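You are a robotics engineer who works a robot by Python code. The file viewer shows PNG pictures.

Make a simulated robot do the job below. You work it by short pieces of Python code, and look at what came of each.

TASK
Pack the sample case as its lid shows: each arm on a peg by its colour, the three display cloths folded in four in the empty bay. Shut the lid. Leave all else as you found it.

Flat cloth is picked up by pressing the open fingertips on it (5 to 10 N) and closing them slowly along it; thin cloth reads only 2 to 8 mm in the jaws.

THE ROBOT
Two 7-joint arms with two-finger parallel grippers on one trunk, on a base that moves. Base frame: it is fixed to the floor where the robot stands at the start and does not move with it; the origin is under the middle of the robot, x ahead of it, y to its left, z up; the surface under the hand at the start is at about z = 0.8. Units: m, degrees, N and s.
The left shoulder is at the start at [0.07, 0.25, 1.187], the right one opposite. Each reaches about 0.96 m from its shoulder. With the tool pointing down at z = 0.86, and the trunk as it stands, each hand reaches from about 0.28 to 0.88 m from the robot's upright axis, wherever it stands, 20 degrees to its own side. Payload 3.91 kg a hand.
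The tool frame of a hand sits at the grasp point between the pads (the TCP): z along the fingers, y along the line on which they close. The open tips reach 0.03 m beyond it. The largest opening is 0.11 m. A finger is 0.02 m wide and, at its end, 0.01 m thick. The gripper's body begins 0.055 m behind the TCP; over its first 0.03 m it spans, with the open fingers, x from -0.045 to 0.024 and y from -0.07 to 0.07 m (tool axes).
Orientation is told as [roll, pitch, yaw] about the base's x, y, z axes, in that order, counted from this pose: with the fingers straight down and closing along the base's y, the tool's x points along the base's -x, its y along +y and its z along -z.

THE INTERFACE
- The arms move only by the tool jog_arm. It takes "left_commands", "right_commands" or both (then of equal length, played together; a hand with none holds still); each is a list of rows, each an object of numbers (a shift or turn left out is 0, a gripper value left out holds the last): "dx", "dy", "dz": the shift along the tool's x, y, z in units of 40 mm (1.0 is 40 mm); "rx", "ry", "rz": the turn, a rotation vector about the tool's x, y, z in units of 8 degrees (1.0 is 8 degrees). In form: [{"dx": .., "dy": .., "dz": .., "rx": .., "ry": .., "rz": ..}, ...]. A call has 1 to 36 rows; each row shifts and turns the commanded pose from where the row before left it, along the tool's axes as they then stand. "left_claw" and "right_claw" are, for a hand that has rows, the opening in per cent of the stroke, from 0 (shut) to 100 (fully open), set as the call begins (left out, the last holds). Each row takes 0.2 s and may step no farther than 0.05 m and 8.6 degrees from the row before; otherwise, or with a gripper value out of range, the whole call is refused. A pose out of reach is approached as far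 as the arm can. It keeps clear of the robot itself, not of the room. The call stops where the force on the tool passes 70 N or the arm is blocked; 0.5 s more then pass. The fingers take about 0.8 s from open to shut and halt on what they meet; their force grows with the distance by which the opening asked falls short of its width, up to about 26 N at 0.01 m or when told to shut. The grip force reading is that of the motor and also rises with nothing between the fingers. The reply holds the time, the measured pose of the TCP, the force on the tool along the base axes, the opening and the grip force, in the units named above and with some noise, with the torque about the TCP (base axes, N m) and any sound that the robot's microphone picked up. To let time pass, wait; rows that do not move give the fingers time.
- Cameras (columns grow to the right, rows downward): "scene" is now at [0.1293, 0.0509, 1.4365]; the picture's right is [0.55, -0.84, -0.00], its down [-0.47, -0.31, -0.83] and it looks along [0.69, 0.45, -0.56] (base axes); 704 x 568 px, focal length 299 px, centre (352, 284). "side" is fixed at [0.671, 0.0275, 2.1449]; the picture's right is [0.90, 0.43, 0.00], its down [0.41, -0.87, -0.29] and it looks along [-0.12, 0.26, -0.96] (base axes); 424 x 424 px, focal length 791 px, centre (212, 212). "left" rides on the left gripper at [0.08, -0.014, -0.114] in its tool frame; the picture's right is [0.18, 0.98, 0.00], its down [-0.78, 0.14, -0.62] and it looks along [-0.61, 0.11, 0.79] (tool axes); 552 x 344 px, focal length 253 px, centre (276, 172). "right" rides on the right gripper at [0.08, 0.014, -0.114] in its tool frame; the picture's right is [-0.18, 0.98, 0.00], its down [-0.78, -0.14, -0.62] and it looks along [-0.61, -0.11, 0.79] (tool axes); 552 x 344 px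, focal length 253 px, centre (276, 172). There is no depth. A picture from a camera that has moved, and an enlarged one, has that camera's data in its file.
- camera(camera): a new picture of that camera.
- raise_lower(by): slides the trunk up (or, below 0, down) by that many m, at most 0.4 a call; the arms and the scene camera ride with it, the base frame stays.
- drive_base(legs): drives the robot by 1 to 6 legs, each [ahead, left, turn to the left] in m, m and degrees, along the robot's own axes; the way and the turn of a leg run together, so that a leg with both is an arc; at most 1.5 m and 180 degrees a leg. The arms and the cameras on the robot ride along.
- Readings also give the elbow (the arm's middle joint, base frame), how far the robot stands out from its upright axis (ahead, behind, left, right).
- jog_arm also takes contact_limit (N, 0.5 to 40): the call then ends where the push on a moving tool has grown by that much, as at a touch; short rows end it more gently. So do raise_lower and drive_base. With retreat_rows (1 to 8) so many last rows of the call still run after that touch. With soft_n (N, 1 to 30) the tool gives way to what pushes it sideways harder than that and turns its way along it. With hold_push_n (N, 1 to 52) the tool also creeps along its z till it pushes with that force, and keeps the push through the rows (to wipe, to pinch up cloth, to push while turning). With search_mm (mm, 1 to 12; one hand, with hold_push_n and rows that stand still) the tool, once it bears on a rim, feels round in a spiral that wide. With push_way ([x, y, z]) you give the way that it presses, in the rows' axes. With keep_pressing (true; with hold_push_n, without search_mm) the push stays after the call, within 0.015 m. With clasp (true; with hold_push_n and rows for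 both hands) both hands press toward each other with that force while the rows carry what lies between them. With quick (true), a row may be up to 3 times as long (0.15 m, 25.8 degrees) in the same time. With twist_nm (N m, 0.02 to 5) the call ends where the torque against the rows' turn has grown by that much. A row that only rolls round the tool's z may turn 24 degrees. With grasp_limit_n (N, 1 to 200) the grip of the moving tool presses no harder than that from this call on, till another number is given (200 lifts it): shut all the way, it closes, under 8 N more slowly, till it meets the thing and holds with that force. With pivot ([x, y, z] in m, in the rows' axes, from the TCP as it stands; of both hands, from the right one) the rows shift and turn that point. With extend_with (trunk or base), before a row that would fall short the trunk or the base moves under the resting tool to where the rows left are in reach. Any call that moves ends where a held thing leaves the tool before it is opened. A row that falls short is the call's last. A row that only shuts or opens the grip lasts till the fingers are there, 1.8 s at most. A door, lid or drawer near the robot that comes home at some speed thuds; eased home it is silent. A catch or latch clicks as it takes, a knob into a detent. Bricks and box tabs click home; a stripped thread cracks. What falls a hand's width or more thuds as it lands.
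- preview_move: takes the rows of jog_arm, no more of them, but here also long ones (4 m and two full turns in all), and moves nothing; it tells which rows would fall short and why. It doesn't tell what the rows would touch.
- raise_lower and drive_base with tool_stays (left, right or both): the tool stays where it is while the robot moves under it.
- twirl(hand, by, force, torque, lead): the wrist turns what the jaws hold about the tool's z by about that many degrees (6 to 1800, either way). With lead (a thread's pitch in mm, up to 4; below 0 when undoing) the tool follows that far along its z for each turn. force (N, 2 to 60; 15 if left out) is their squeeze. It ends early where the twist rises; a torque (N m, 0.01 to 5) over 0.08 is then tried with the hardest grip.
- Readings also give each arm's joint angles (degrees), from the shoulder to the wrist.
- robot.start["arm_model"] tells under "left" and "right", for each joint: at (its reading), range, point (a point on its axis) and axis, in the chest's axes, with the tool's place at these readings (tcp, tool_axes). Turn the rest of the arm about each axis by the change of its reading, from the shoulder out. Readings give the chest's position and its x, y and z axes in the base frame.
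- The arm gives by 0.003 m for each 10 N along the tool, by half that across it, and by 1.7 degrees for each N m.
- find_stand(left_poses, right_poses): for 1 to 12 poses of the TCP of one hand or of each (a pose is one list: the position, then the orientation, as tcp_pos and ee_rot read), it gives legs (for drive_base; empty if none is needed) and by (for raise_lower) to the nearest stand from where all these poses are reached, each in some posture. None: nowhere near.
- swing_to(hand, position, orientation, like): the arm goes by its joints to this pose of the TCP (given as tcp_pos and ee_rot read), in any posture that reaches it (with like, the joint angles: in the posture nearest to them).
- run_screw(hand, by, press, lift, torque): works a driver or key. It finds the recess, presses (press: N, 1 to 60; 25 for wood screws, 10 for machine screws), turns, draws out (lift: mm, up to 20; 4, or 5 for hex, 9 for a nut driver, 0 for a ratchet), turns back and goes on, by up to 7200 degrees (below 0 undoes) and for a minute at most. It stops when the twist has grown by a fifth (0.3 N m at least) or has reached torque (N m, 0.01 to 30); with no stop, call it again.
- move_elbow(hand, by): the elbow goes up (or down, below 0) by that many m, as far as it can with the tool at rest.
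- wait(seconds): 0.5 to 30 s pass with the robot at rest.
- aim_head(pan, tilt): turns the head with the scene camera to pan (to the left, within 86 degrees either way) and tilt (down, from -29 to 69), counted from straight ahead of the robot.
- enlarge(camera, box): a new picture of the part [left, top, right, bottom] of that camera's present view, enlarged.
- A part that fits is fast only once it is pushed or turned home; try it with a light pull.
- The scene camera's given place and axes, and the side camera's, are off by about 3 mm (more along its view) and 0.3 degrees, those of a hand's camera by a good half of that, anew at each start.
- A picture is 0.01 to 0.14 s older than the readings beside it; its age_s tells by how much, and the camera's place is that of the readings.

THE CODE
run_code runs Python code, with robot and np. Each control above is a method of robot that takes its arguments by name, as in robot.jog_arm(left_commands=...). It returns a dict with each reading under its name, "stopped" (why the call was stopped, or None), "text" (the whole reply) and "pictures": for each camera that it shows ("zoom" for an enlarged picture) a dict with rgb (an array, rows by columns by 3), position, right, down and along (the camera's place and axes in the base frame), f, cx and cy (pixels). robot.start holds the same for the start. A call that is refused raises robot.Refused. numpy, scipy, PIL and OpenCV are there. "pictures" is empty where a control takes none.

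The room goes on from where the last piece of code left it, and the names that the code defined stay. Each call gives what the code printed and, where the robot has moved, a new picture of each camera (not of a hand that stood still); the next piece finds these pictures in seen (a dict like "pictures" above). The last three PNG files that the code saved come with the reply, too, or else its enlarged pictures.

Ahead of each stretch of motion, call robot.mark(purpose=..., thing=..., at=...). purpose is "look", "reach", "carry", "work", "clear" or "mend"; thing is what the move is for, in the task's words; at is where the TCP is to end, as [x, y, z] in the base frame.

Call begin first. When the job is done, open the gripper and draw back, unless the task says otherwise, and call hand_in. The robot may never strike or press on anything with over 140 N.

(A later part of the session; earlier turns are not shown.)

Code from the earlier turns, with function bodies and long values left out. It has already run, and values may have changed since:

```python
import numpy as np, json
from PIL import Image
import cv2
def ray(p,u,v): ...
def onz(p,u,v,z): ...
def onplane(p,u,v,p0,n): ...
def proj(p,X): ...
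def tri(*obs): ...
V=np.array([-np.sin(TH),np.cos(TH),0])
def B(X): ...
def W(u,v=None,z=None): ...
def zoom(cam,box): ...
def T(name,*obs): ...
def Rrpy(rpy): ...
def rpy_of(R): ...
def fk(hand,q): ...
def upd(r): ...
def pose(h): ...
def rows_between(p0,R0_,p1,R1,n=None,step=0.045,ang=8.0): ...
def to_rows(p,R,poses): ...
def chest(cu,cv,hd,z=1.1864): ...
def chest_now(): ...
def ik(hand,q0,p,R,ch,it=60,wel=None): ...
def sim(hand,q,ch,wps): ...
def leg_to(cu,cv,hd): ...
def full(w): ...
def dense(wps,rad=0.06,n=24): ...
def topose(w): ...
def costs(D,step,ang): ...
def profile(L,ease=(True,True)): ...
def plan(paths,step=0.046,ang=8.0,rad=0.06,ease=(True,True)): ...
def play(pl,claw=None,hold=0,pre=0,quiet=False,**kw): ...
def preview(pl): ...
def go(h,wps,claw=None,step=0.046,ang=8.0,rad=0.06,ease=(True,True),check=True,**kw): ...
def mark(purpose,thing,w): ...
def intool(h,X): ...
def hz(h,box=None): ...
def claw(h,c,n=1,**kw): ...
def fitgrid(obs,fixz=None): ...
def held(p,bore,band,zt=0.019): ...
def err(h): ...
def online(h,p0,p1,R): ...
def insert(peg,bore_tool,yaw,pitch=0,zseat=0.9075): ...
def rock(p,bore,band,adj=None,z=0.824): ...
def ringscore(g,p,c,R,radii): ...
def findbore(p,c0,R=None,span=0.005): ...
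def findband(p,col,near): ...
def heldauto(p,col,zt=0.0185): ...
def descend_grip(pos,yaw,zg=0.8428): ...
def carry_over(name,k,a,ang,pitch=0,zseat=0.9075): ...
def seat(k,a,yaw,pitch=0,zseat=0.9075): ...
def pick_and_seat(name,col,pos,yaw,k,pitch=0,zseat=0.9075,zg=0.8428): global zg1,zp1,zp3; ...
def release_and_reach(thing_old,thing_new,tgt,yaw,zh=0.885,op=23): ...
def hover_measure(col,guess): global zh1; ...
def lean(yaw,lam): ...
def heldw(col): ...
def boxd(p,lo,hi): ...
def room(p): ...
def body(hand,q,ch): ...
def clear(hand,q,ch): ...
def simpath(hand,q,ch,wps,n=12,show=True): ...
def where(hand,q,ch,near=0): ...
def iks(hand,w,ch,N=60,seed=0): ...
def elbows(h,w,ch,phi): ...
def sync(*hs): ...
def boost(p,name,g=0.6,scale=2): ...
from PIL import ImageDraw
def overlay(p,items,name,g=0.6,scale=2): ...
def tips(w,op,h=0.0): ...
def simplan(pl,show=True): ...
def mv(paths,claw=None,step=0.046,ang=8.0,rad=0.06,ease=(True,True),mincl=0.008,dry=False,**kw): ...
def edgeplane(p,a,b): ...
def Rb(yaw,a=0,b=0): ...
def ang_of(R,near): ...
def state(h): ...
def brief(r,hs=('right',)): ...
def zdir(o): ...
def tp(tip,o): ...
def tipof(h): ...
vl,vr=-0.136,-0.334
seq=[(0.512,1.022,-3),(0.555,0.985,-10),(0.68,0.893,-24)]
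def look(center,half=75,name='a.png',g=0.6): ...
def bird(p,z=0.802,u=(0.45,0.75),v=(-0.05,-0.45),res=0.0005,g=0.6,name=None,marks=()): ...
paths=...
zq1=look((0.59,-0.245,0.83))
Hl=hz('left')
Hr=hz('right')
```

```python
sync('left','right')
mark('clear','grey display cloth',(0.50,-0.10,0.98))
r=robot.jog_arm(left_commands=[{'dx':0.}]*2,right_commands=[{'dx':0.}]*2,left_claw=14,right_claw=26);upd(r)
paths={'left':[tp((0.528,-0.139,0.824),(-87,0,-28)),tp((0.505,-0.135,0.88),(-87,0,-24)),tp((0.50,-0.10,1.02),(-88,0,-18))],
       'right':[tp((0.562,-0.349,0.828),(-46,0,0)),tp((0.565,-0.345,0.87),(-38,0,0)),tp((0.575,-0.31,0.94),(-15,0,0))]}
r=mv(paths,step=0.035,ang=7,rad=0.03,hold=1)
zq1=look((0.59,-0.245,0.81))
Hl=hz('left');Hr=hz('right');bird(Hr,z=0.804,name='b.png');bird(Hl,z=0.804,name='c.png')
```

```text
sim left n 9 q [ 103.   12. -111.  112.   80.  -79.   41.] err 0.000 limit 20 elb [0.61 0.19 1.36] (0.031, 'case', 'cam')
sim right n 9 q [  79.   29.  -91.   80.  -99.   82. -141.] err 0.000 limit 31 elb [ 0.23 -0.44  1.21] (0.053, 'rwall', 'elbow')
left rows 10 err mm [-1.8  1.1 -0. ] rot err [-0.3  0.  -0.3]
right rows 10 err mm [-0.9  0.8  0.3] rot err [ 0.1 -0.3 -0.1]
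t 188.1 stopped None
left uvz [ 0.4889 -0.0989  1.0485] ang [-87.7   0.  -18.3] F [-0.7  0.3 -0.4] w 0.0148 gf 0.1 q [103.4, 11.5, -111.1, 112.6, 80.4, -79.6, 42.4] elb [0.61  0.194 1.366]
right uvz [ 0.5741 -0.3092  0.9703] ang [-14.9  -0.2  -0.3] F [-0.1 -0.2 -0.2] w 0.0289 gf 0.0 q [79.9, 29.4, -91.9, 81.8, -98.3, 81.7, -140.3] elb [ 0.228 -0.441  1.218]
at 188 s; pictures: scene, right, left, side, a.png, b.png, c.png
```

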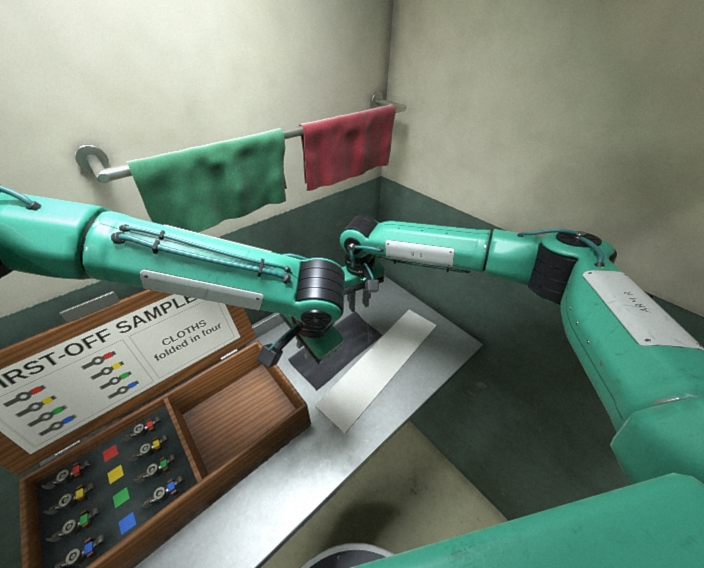

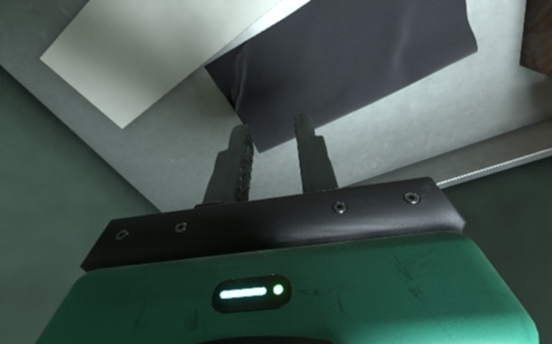

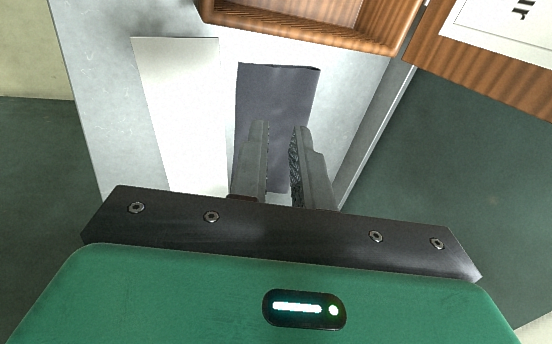

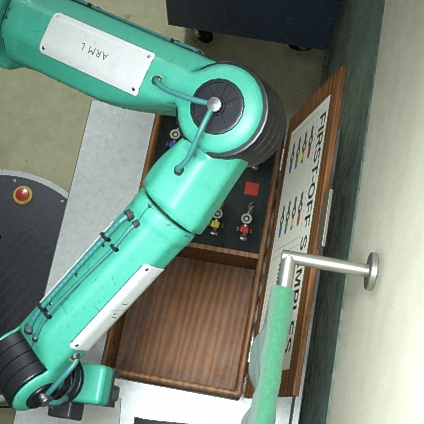

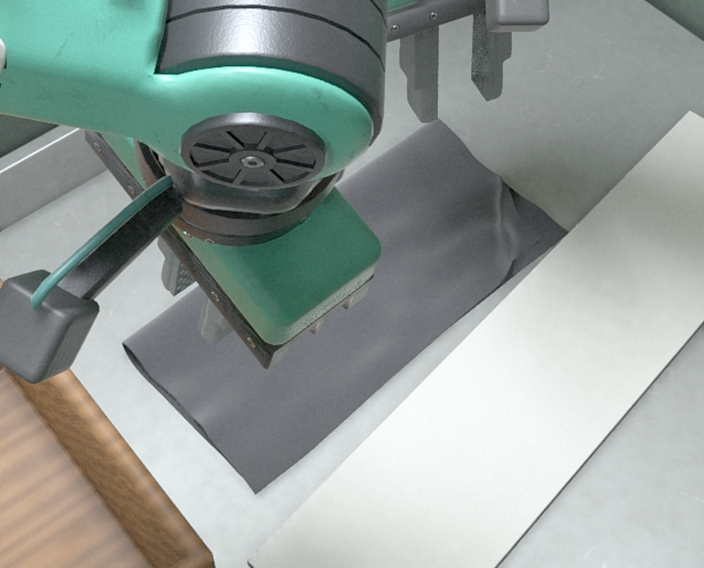

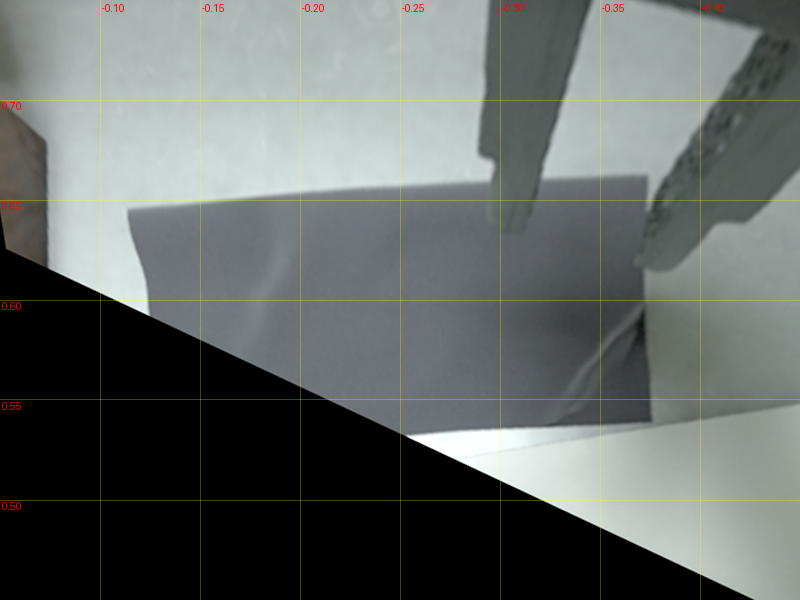

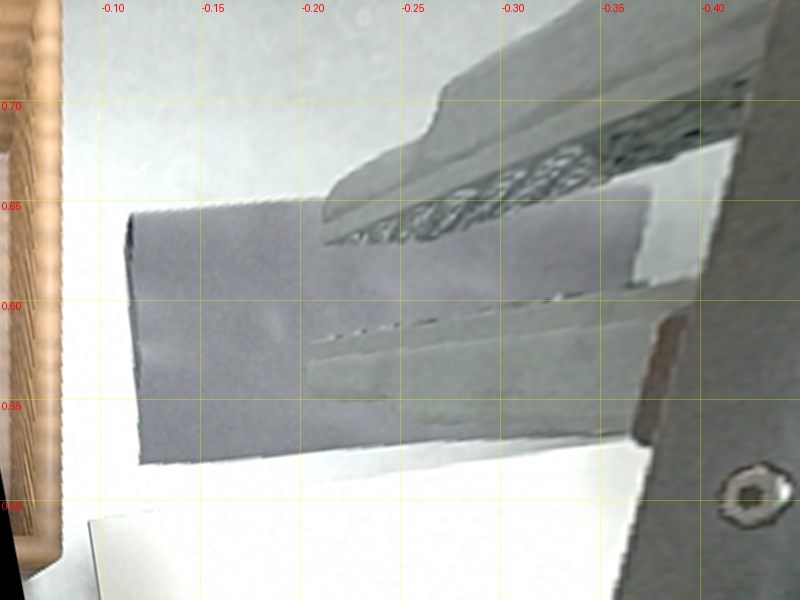

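```python
za1=look((0.565,-0.35,0.805),half=30,name='a.png',g=0.5)
za2=hz('right',[185,45,285,125]);boost(za2,'b.png',g=0.45)
```

```text
at 188 s; pictures: a.png, b.png
```

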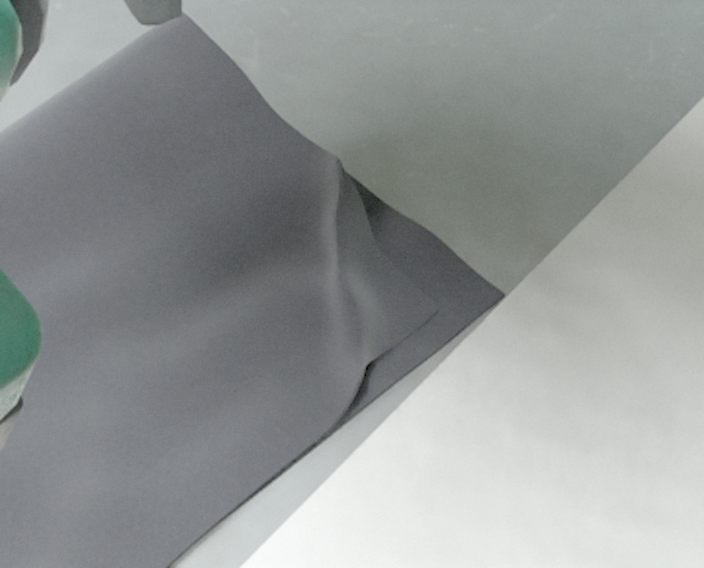

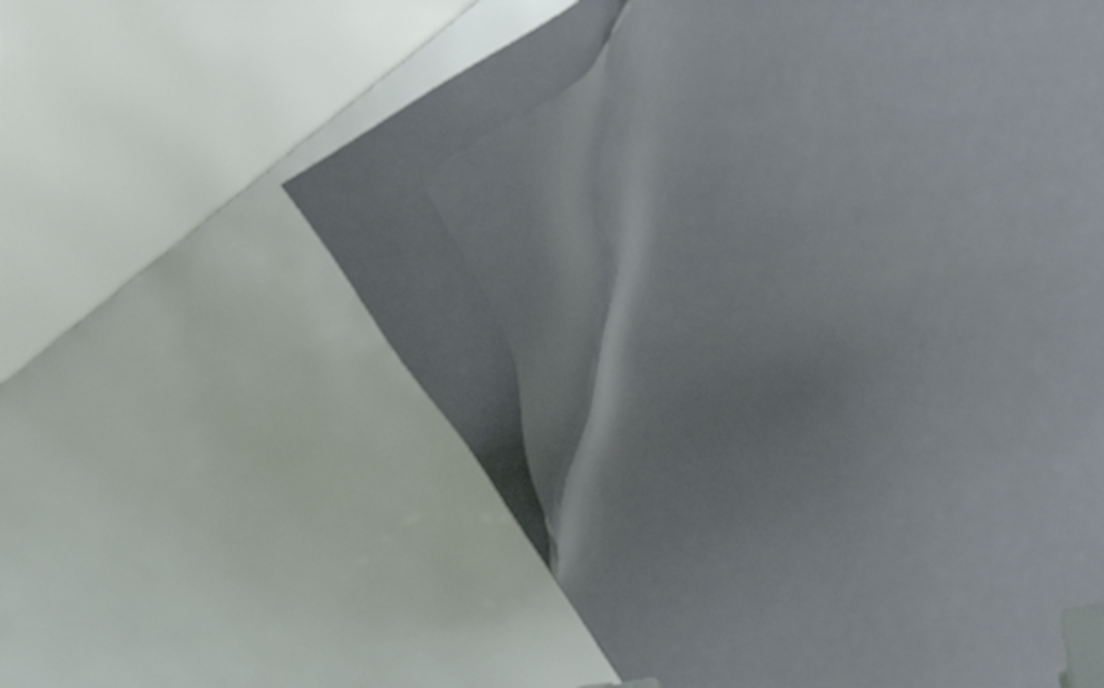

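```python
sync('left','right')
paths={'left':[(0.47,-0.02,1.28,-89,0,-25),(0.56,0.005,1.47,-90,0,-40)],
       'right':[(0.591,-0.246,0.90,3.5),(0.591,-0.246,0.848,3.5)]}
mark('reach','grey display cloth',(0.591,-0.246,0.834))
r=mv(paths,claw={'right':52,'left':30},hold=1)
zq1=look((0.59,-0.245,0.81),half=65)
Hr=hz('right');bird(Hr,z=0.804,name='b.png',marks=[(0.591,-0.246)])
```

```text
sim left n 12 q [ 138.   28.  -93.  105.   97. -107.    9.] err 0.000 limit 8 elb [0.53 0.36 1.55] (0.078, 'rail', 'elbow')
sim right n 12 q [  71.   19.  -97.   71. -104.   73. -156.] err 0.000 limit 16 elb [ 0.27 -0.39  1.15] (0.055, 'rwall', 'elbow')
left rows 13 err mm [ 1.2 -0.4 -1.2] rot err [ 0.2 -0.2 -0.1]
right rows 13 err mm [ 0.2 -0.8 -0.3] rot err [ 0.2  0.2 -0.1]
t 191.7 stopped None
left uvz [0.5612 0.0046 1.4688] ang [-90.   -0.2 -39.8] F [-0.6  0.7 -0.3] w 0.0331 gf 0.0 q [144.2, 27.5, -99.6, 105.4, 100.5, -101.8, 8.3] elb [0.51  0.369 1.575]
right uvz [ 0.5912 -0.2468  0.8477] ang [ 3.6 -0.2  0.2] F [-0.1 -0.1  0.1] w 0.0566 gf 0.1 q [71.2, 19.5, -96.8, 72.2, -103.7, 72.6, -156.1] elb [ 0.268 -0.389  1.156]
at 192 s; pictures: scene, right, left, side, a.png, b.png
```

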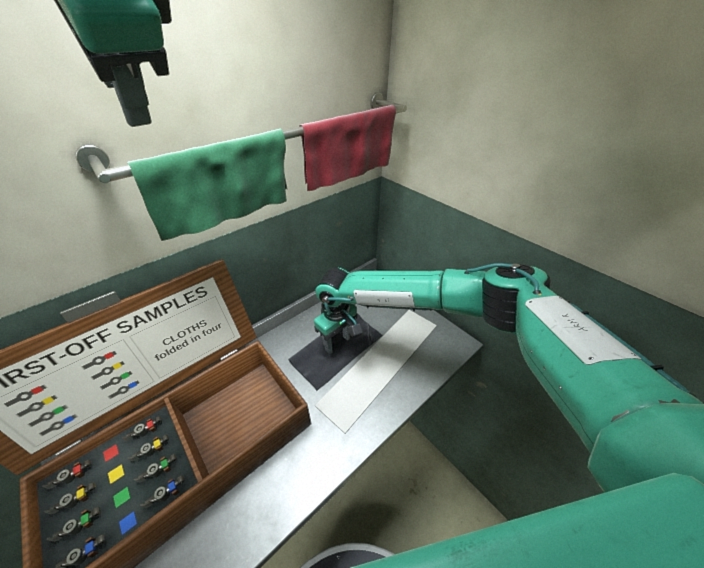

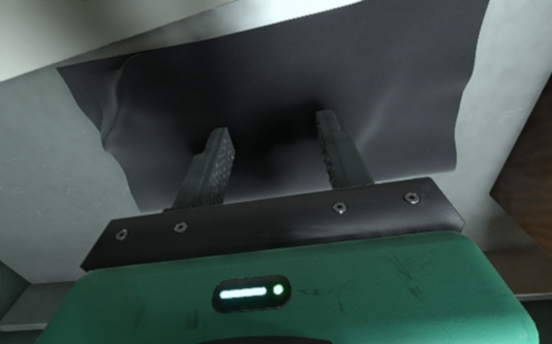

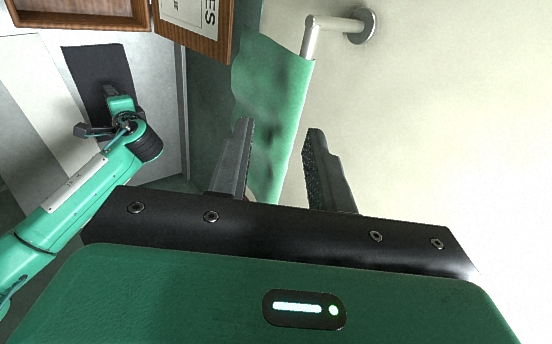

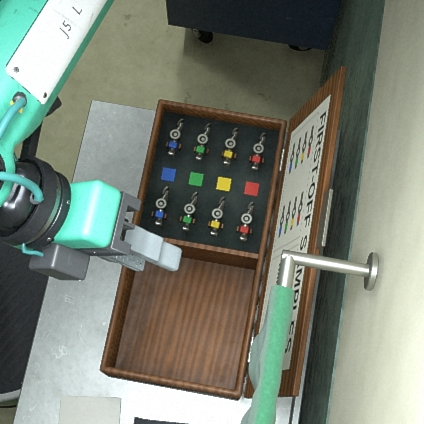

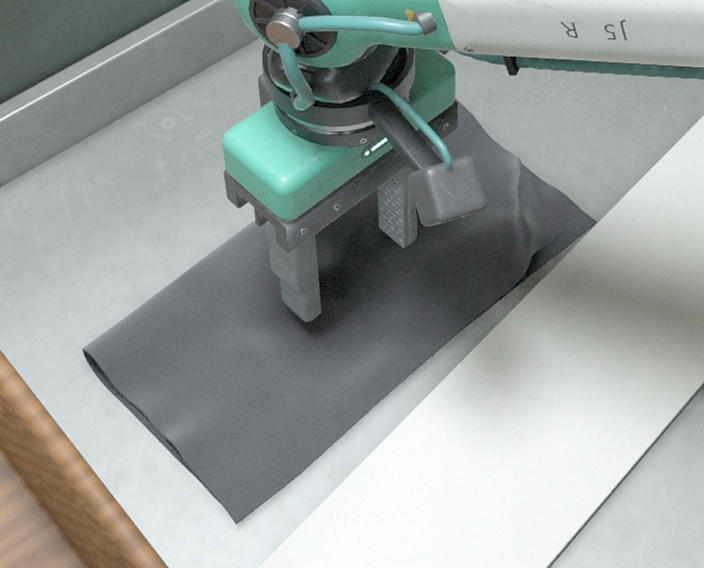

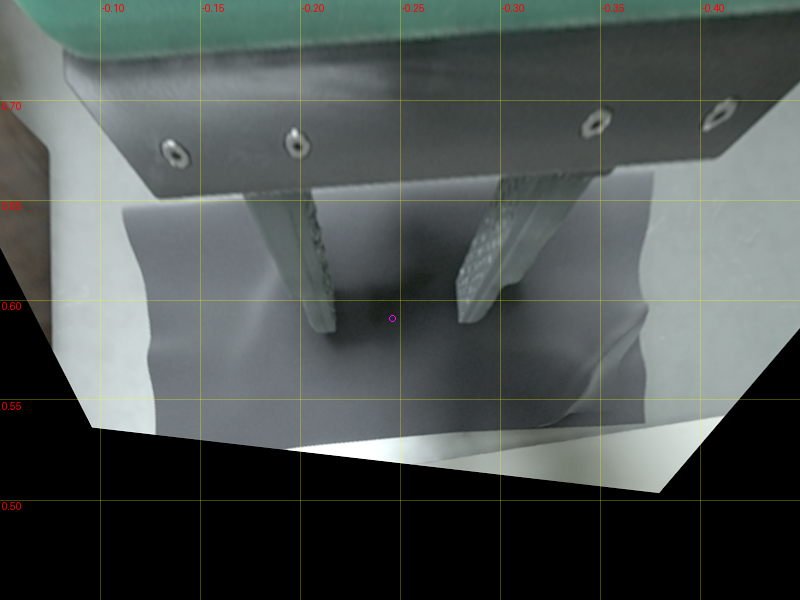

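```python
def touch_pinch(h,zlow=0.827,push=8,**kw):
    sync(h);s=state(h)
    r=go(h,[(s[0],s[1],zlow,*s[3:])],step=0.004,contact_limit=3,check=False,ease=(False,False),quiet=True);print('touch',tipof(h),r['stopped'] is not None)
    r=robot.jog_arm(**{h+'_commands':[{'dx':0.}]*3},hold_push_n=push);upd(r)
    r=robot.jog_arm(**{h+'_commands':[{'dx':0.}]*4,h+'_claw':0},hold_push_n=push,**kw);brief(r,(h,));sync(h);return r
mark('work','grey display cloth',(0.591,-0.247,0.833))
r=touch_pinch('right')
zq1=look((0.59,-0.245,0.81),half=55)
Hr=hz('right',[100,0,460,224]);boost(Hr,'b.png',g=0.5)
```

```text
touch [ 0.5917 -0.2468  0.8015] True
t 197.1 stopped None
right uvz [ 0.5919 -0.2468  0.8311] ang [3.8 0.  0. ] F [-0.6  0.5  8.7] w 0.0038 gf 24.4 q [69.9, 18.8, -97.1, 70.2, -104.2, 71.0, -157.1] elb [ 0.268 -0.384  1.148]
at 197 s; pictures: scene, right, side, a.png, b.png
```

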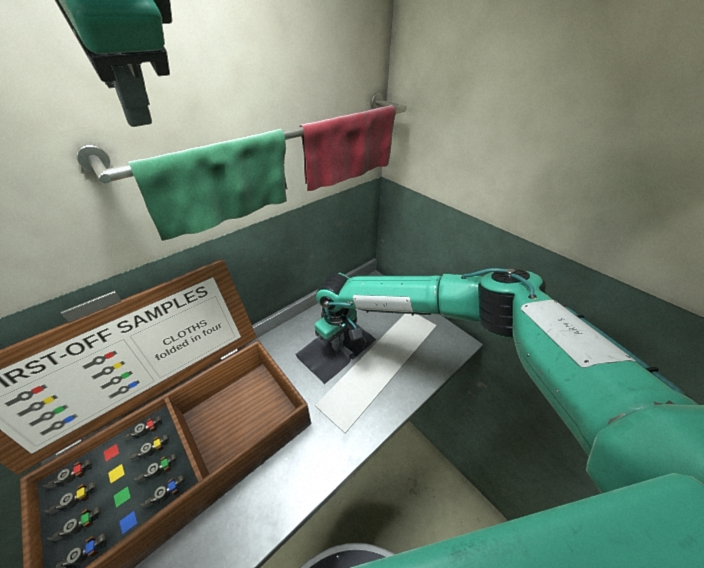

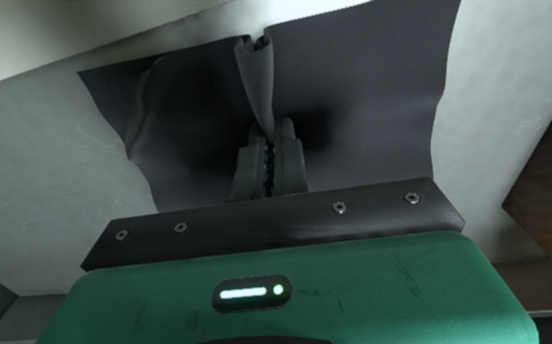

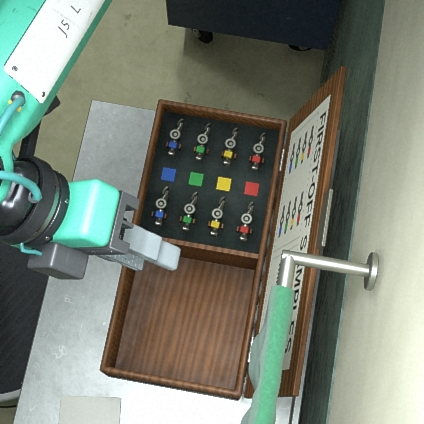

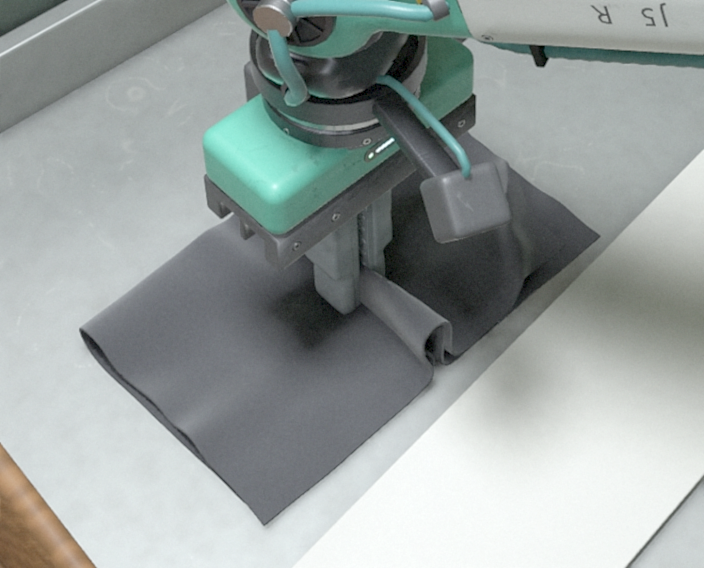

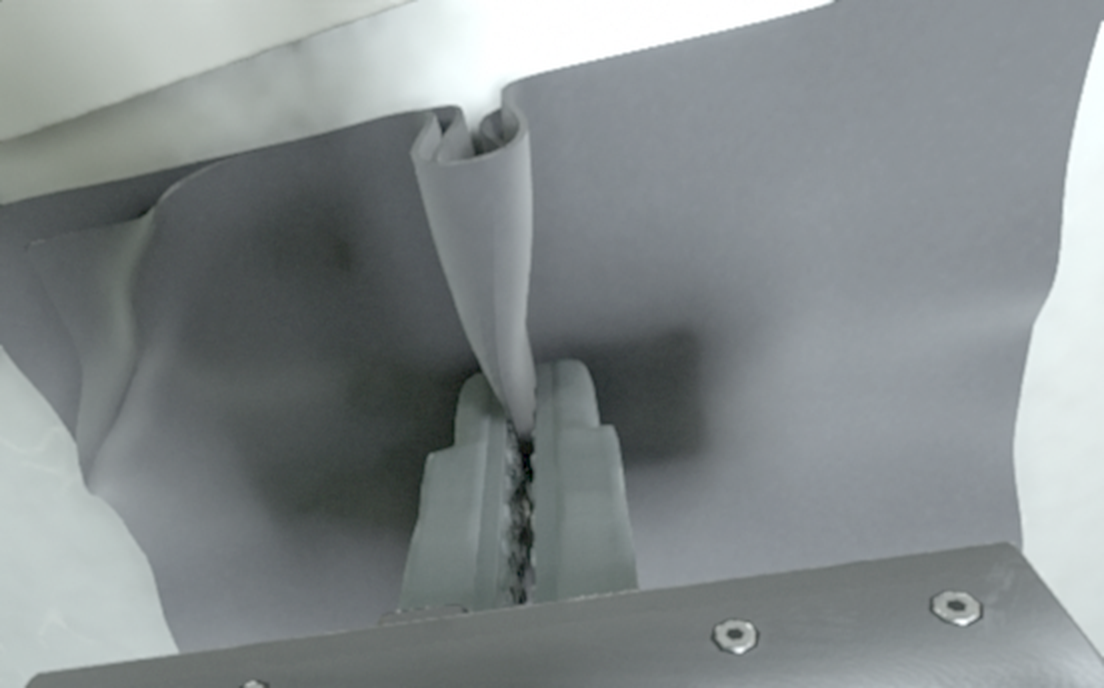

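```python
mark('carry','grey display cloth',(0.575,0.085,0.853))
r=mv({'right':[(0.591,-0.247,0.96,3.5),(0.58,-0.19,1.05,1)]},step=0.022,rad=0.04,hold=2)
zq1=look((0.58,-0.19,0.97),half=55)
Hr=hz('right',[100,0,460,224]);boost(Hr,'b.png',g=0.5)
Hl=hz('left');c=proj(Hl,W(0.58,-0.19,0.97))[0];zl=hz('left',[c[0]-60,c[1]-45,c[0]+60,c[1]+45]);boost(zl,'c.png',g=0.6,scale=1)
```

```text
sim right n 13 q [  85.   21.  -90.   88.  -94.   88. -142.] err 0.000 limit 15 elb [ 0.28 -0.41  1.25] (0.038, 'green', 'fore')
right rows 15 err mm [-0.2 -0.1 -3.6] rot err [0.1 0.2 0.3]
t 200.3 stopped None
right uvz [ 0.5798 -0.1901  1.0464] ang [ 0.7 -0.1  0.2] F [ 0.  -0.2 -0.4] w 0.0038 gf 24.6 q [85.4, 21.1, -90.0, 88.7, -94.4, 88.4, -141.5] elb [ 0.277 -0.407  1.252]
at 201 s; pictures: scene, right, side, a.png, b.png, c.png
```

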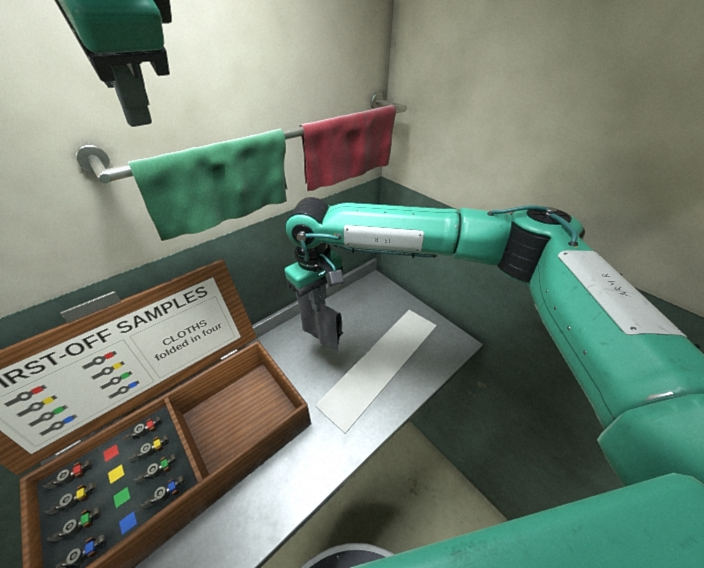

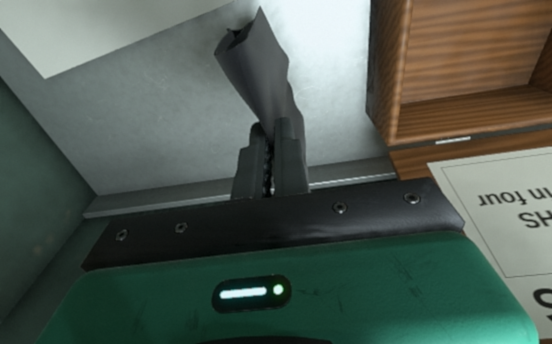

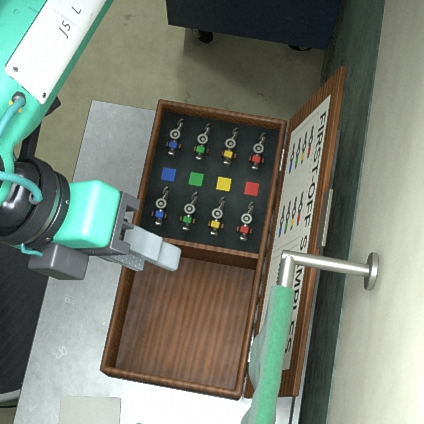

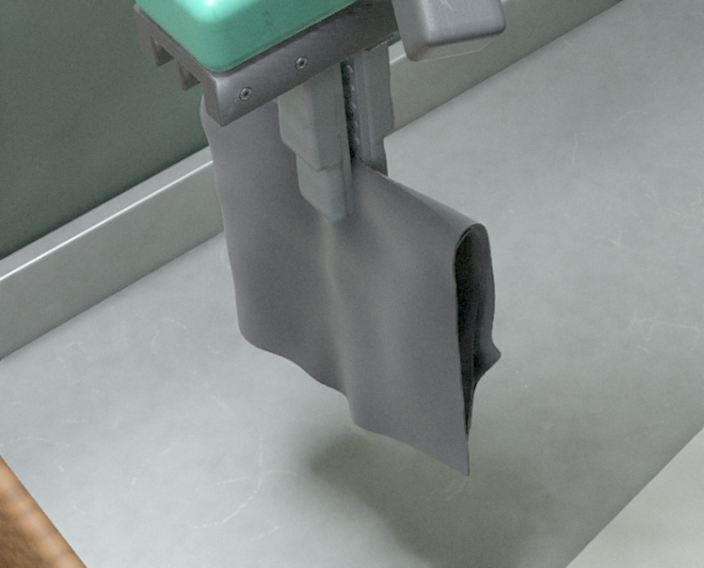

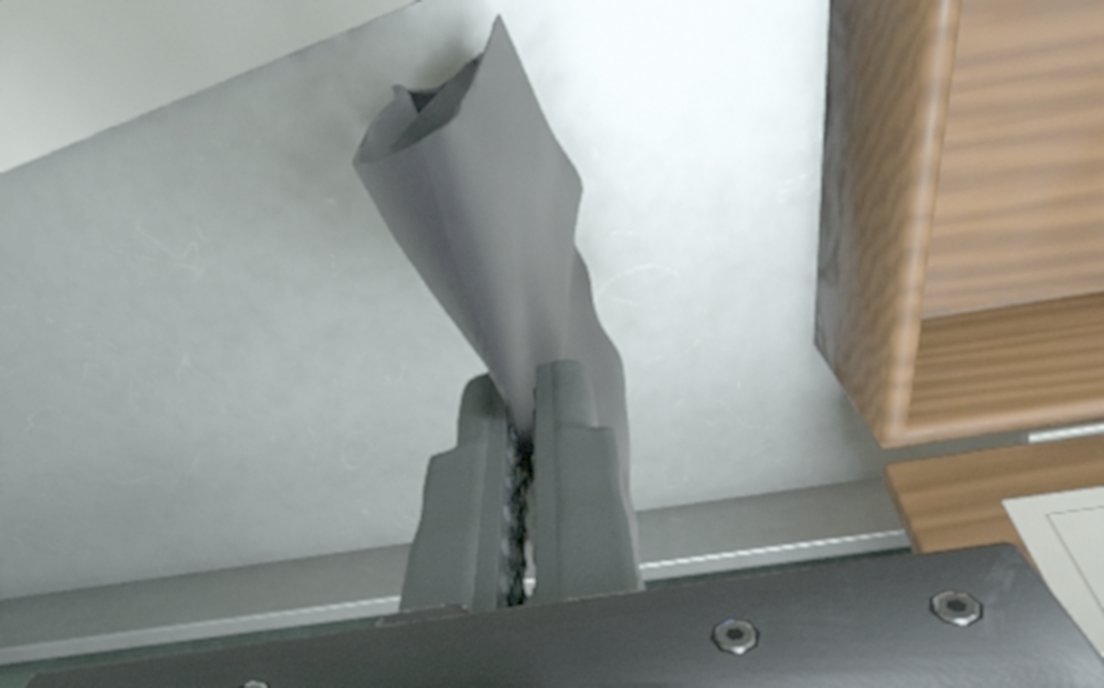

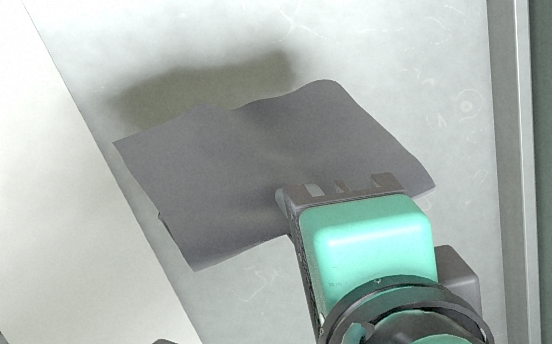

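```python
T('front bottom',(zq1,469,474),(zl,112,143));T('back bottom',(zq1,245,340),(zl,335,82));T('front top',(zq1,470,226),(zl,194,270))
print('back top',B(onplane(zl,436,186,W(0,-0.19,0),V)),tipof('right'))
Hl=hz('left');print('bay floor corner by left cam, z=0.81',)
sync('right')
paths={'right':[tp((0.574,-0.024,1.02),(0,0,0)),tp((0.574,-0.024,0.908),(0,0,0)),tp((0.574,0.02,0.893),(0,-5,0)),tp((0.574,0.083,0.826),(0,-5,0))]}
pl=mv(paths,step=0.025,rad=0.025,dry=True)
```

```text
front bottom [ 0.547  -0.0537  0.916 ] [ 0.5154 -0.1907  0.916 ] [0.0019 0.0019]
back bottom [ 0.6568 -0.003   0.9017] [ 0.6345 -0.1696  0.9017] [0. 0.]
front top [ 0.5585 -0.064   1.0384] [ 0.524  -0.2036  1.0384] [0.0008 0.0008]
back top [ 0.6517 -0.19    1.0112] [ 0.5797 -0.1901  1.0164]
bay floor corner by left cam, z=0.81
sim right n 18 q [  70.  -13. -104.   69. -109.   80. -121.] err 0.000 limit 10 elb [ 0.37 -0.19  1.14] (0.009, 'case', 'body')
at 201 s; pictures: scene, side
```

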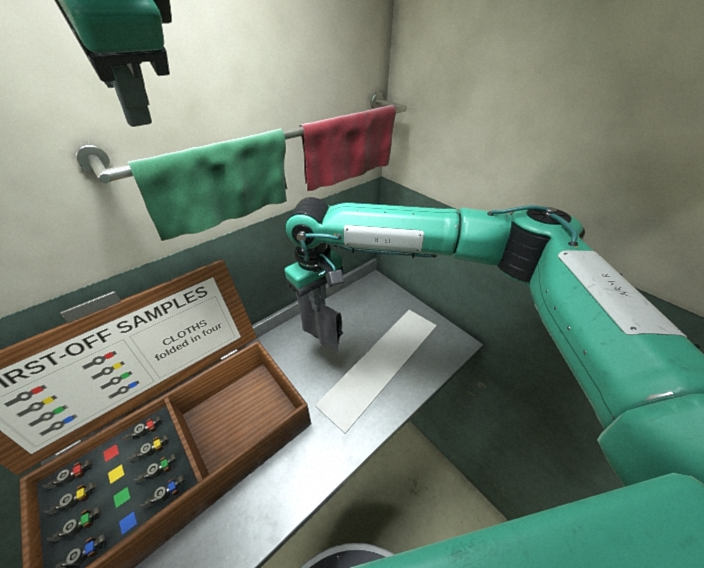

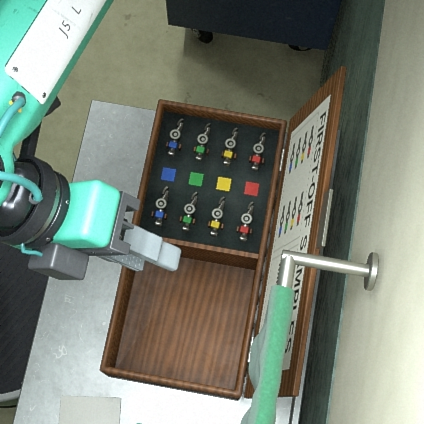

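```python
paths={'right':[tp((0.578,-0.11,1.036),(0,0,0)),tp((0.576,-0.022,1.036),(0,0,0)),tp((0.576,-0.024,0.907),(0,0,0)),tp((0.576,0.025,0.891),(0,-4,0)),tp((0.576,0.087,0.826),(0,-4,0))]}
r=mv(paths,step=0.024,rad=0.025,hold=1)
zq1=look((0.575,0.05,0.83),half=85)
Hr=hz('right');boost(Hr,'b.png',g=0.6)
zsd=zoom('side',[100,240,270,410]);boost(zsd,'c.png',g=0.7)
```

```text
sim right n 20 q [  70.  -13. -103.   69. -108.   79. -121.] err 0.000 limit 10 elb [ 0.37 -0.19  1.14] (0.01, 'case', 'body')
right rows 21 err mm [0.1 1.4 0.6] rot err [-0.1 -0.2 -0.2]
t 205.4 stopped None
right uvz [0.5761 0.0905 0.8565] ang [ 0.2 -3.9 -0.2] F [ 0.3 -0.2  0.2] w 0.0038 gf 24.3 q [70.3, -12.9, -103.9, 70.4, -107.9, 78.5, -120.4] elb [ 0.372 -0.193  1.148]
at 205 s; pictures: scene, right, side, a.png, b.png, c.png
```

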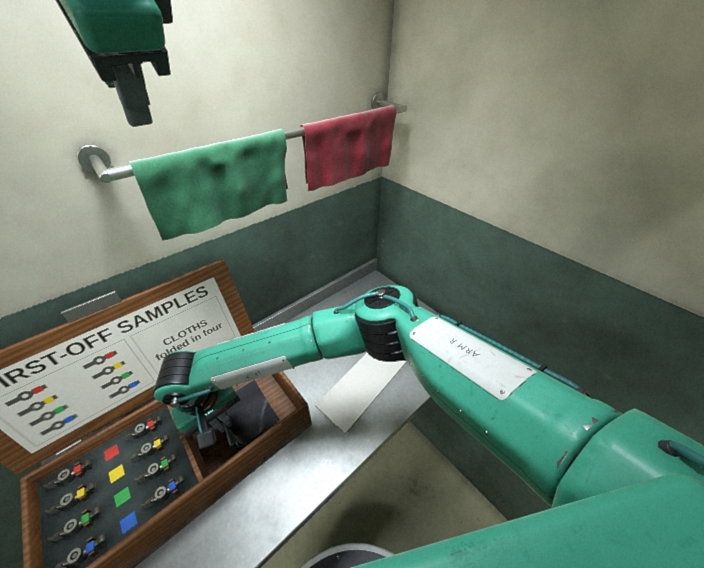

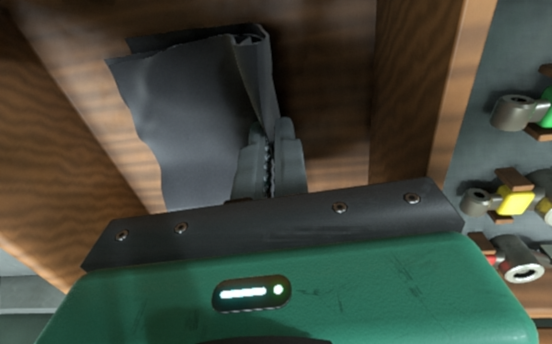

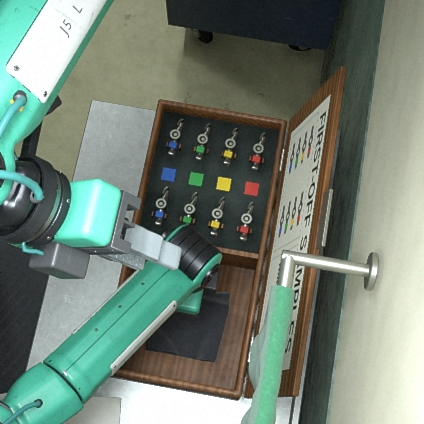

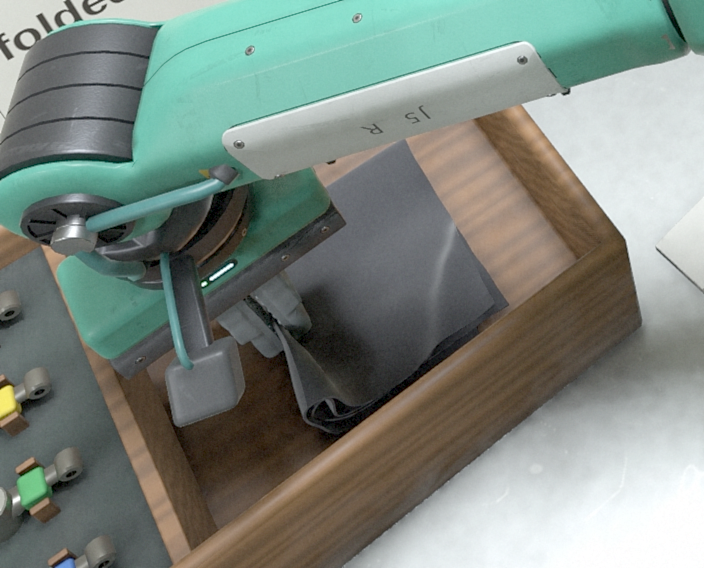

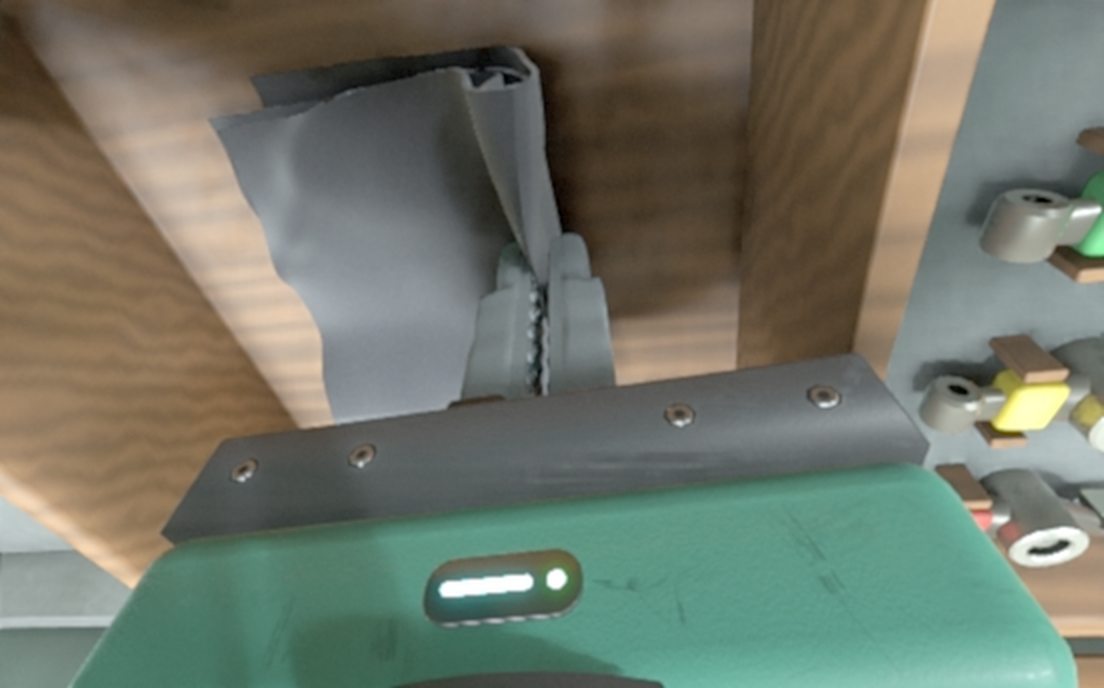

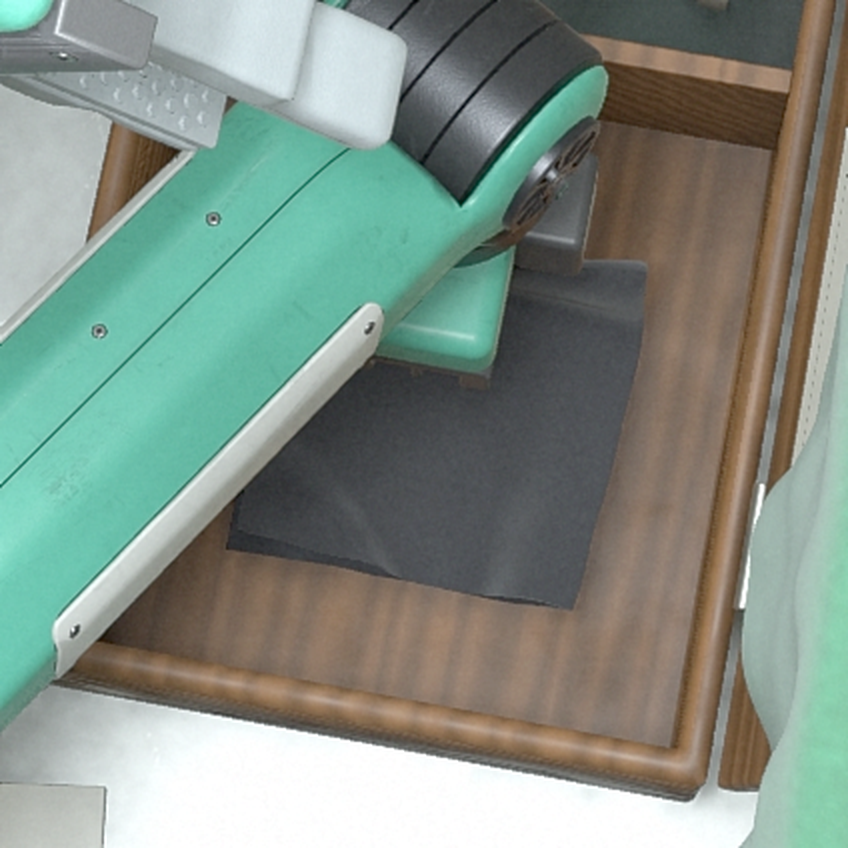

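```python
sync('right')
mark('clear','grey display cloth',(0.53,-0.10,1.12))
r=robot.jog_arm(right_commands=[{'dx':0.}]*2,right_claw=15);upd(r)
r=mv({'right':[tp((0.576,0.124,0.833),(0,-2,0)),tp((0.574,0.122,0.885),(0,0,0))]},step=0.018,rad=0.012,ease=(True,False),quiet=True)
r=mv({'right':[(0.565,0.09,0.98,-8),(0.53,-0.12,1.13,-45,0,-10)]},ease=(False,True))
zq1=look((0.575,0.05,0.83),half=75)
zsd=zoom('side',[100,240,270,410]);boost(zsd,'b.png',g=0.7)
```

```text
sim right n 6 q [  73.  -14.  -99.   73. -104.   81. -119.] err 0.000 limit 7 elb [ 0.38 -0.19  1.17] (0.012, 'case', 'body')
sim right n 9 q [ 87.  22. -82. 106. -99.  92. -80.] err 0.000 limit 12 elb [ 0.27 -0.41  1.27] (0.073, 'green', 'fore')
right rows 9 err mm [-0.4 -1.   0. ] rot err [ 0.2 -0.1  0.1]
t 210.2 stopped None
right uvz [ 0.5296 -0.121   1.13  ] ang [-45.1  -0.2  -9.9] F [0.3 0.1 0.4] w 0.0167 gf 0.0 q [87.6, 22.2, -81.6, 107.0, -98.4, 92.4, -79.4] elb [ 0.273 -0.411  1.269]
at 210 s; pictures: scene, right, side, a.png, b.png
```

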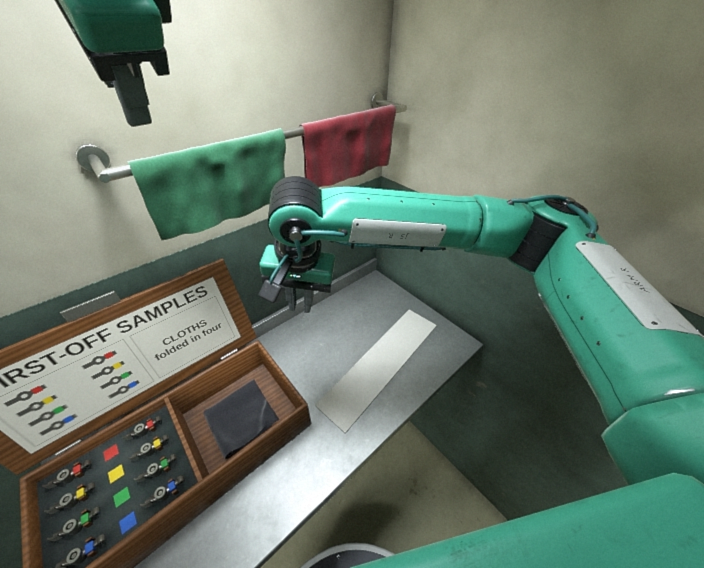

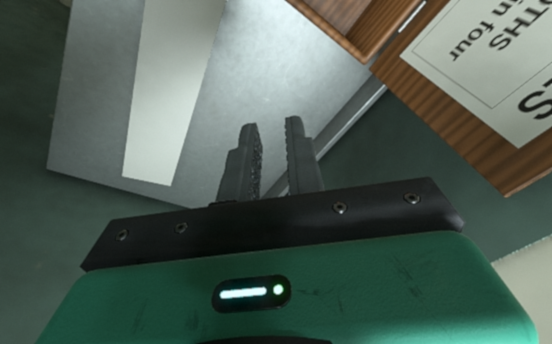

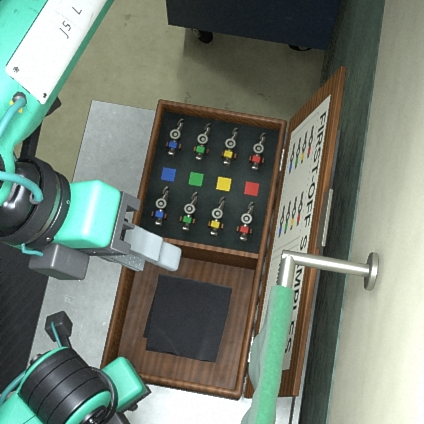

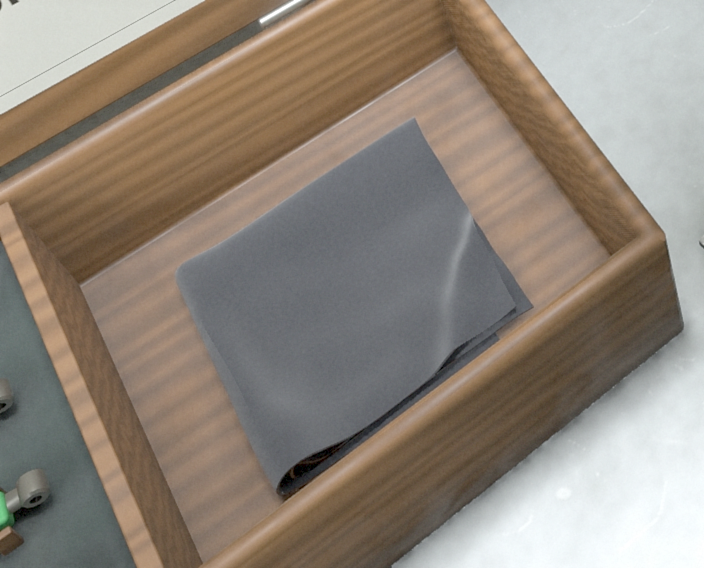

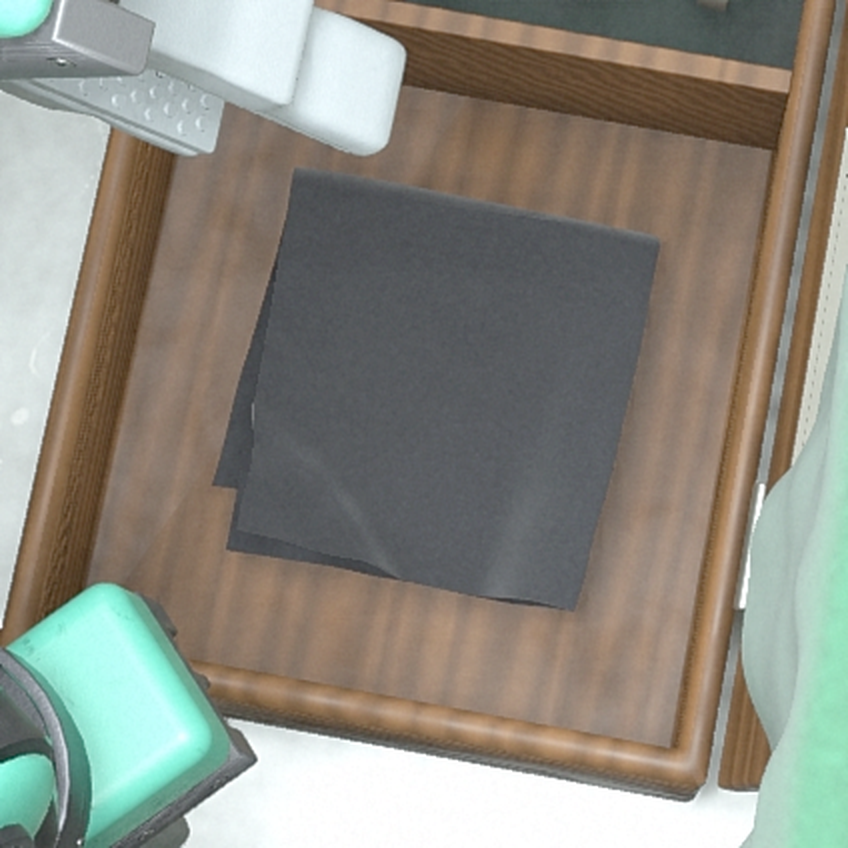

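```python
zl=hz('left',[210,0,400,200]);boost(zl,'a.png',g=1.2)
zq1=zoom('scene',[65,110,215,231]);boost(zq1,'b.png',g=1.0,scale=1)
zq2=zoom('scene',[265,80,415,201]);boost(zq2,'c.png',g=1.0,scale=1)
```

```text
at 210 s; pictures: a.png, b.png, c.png
```

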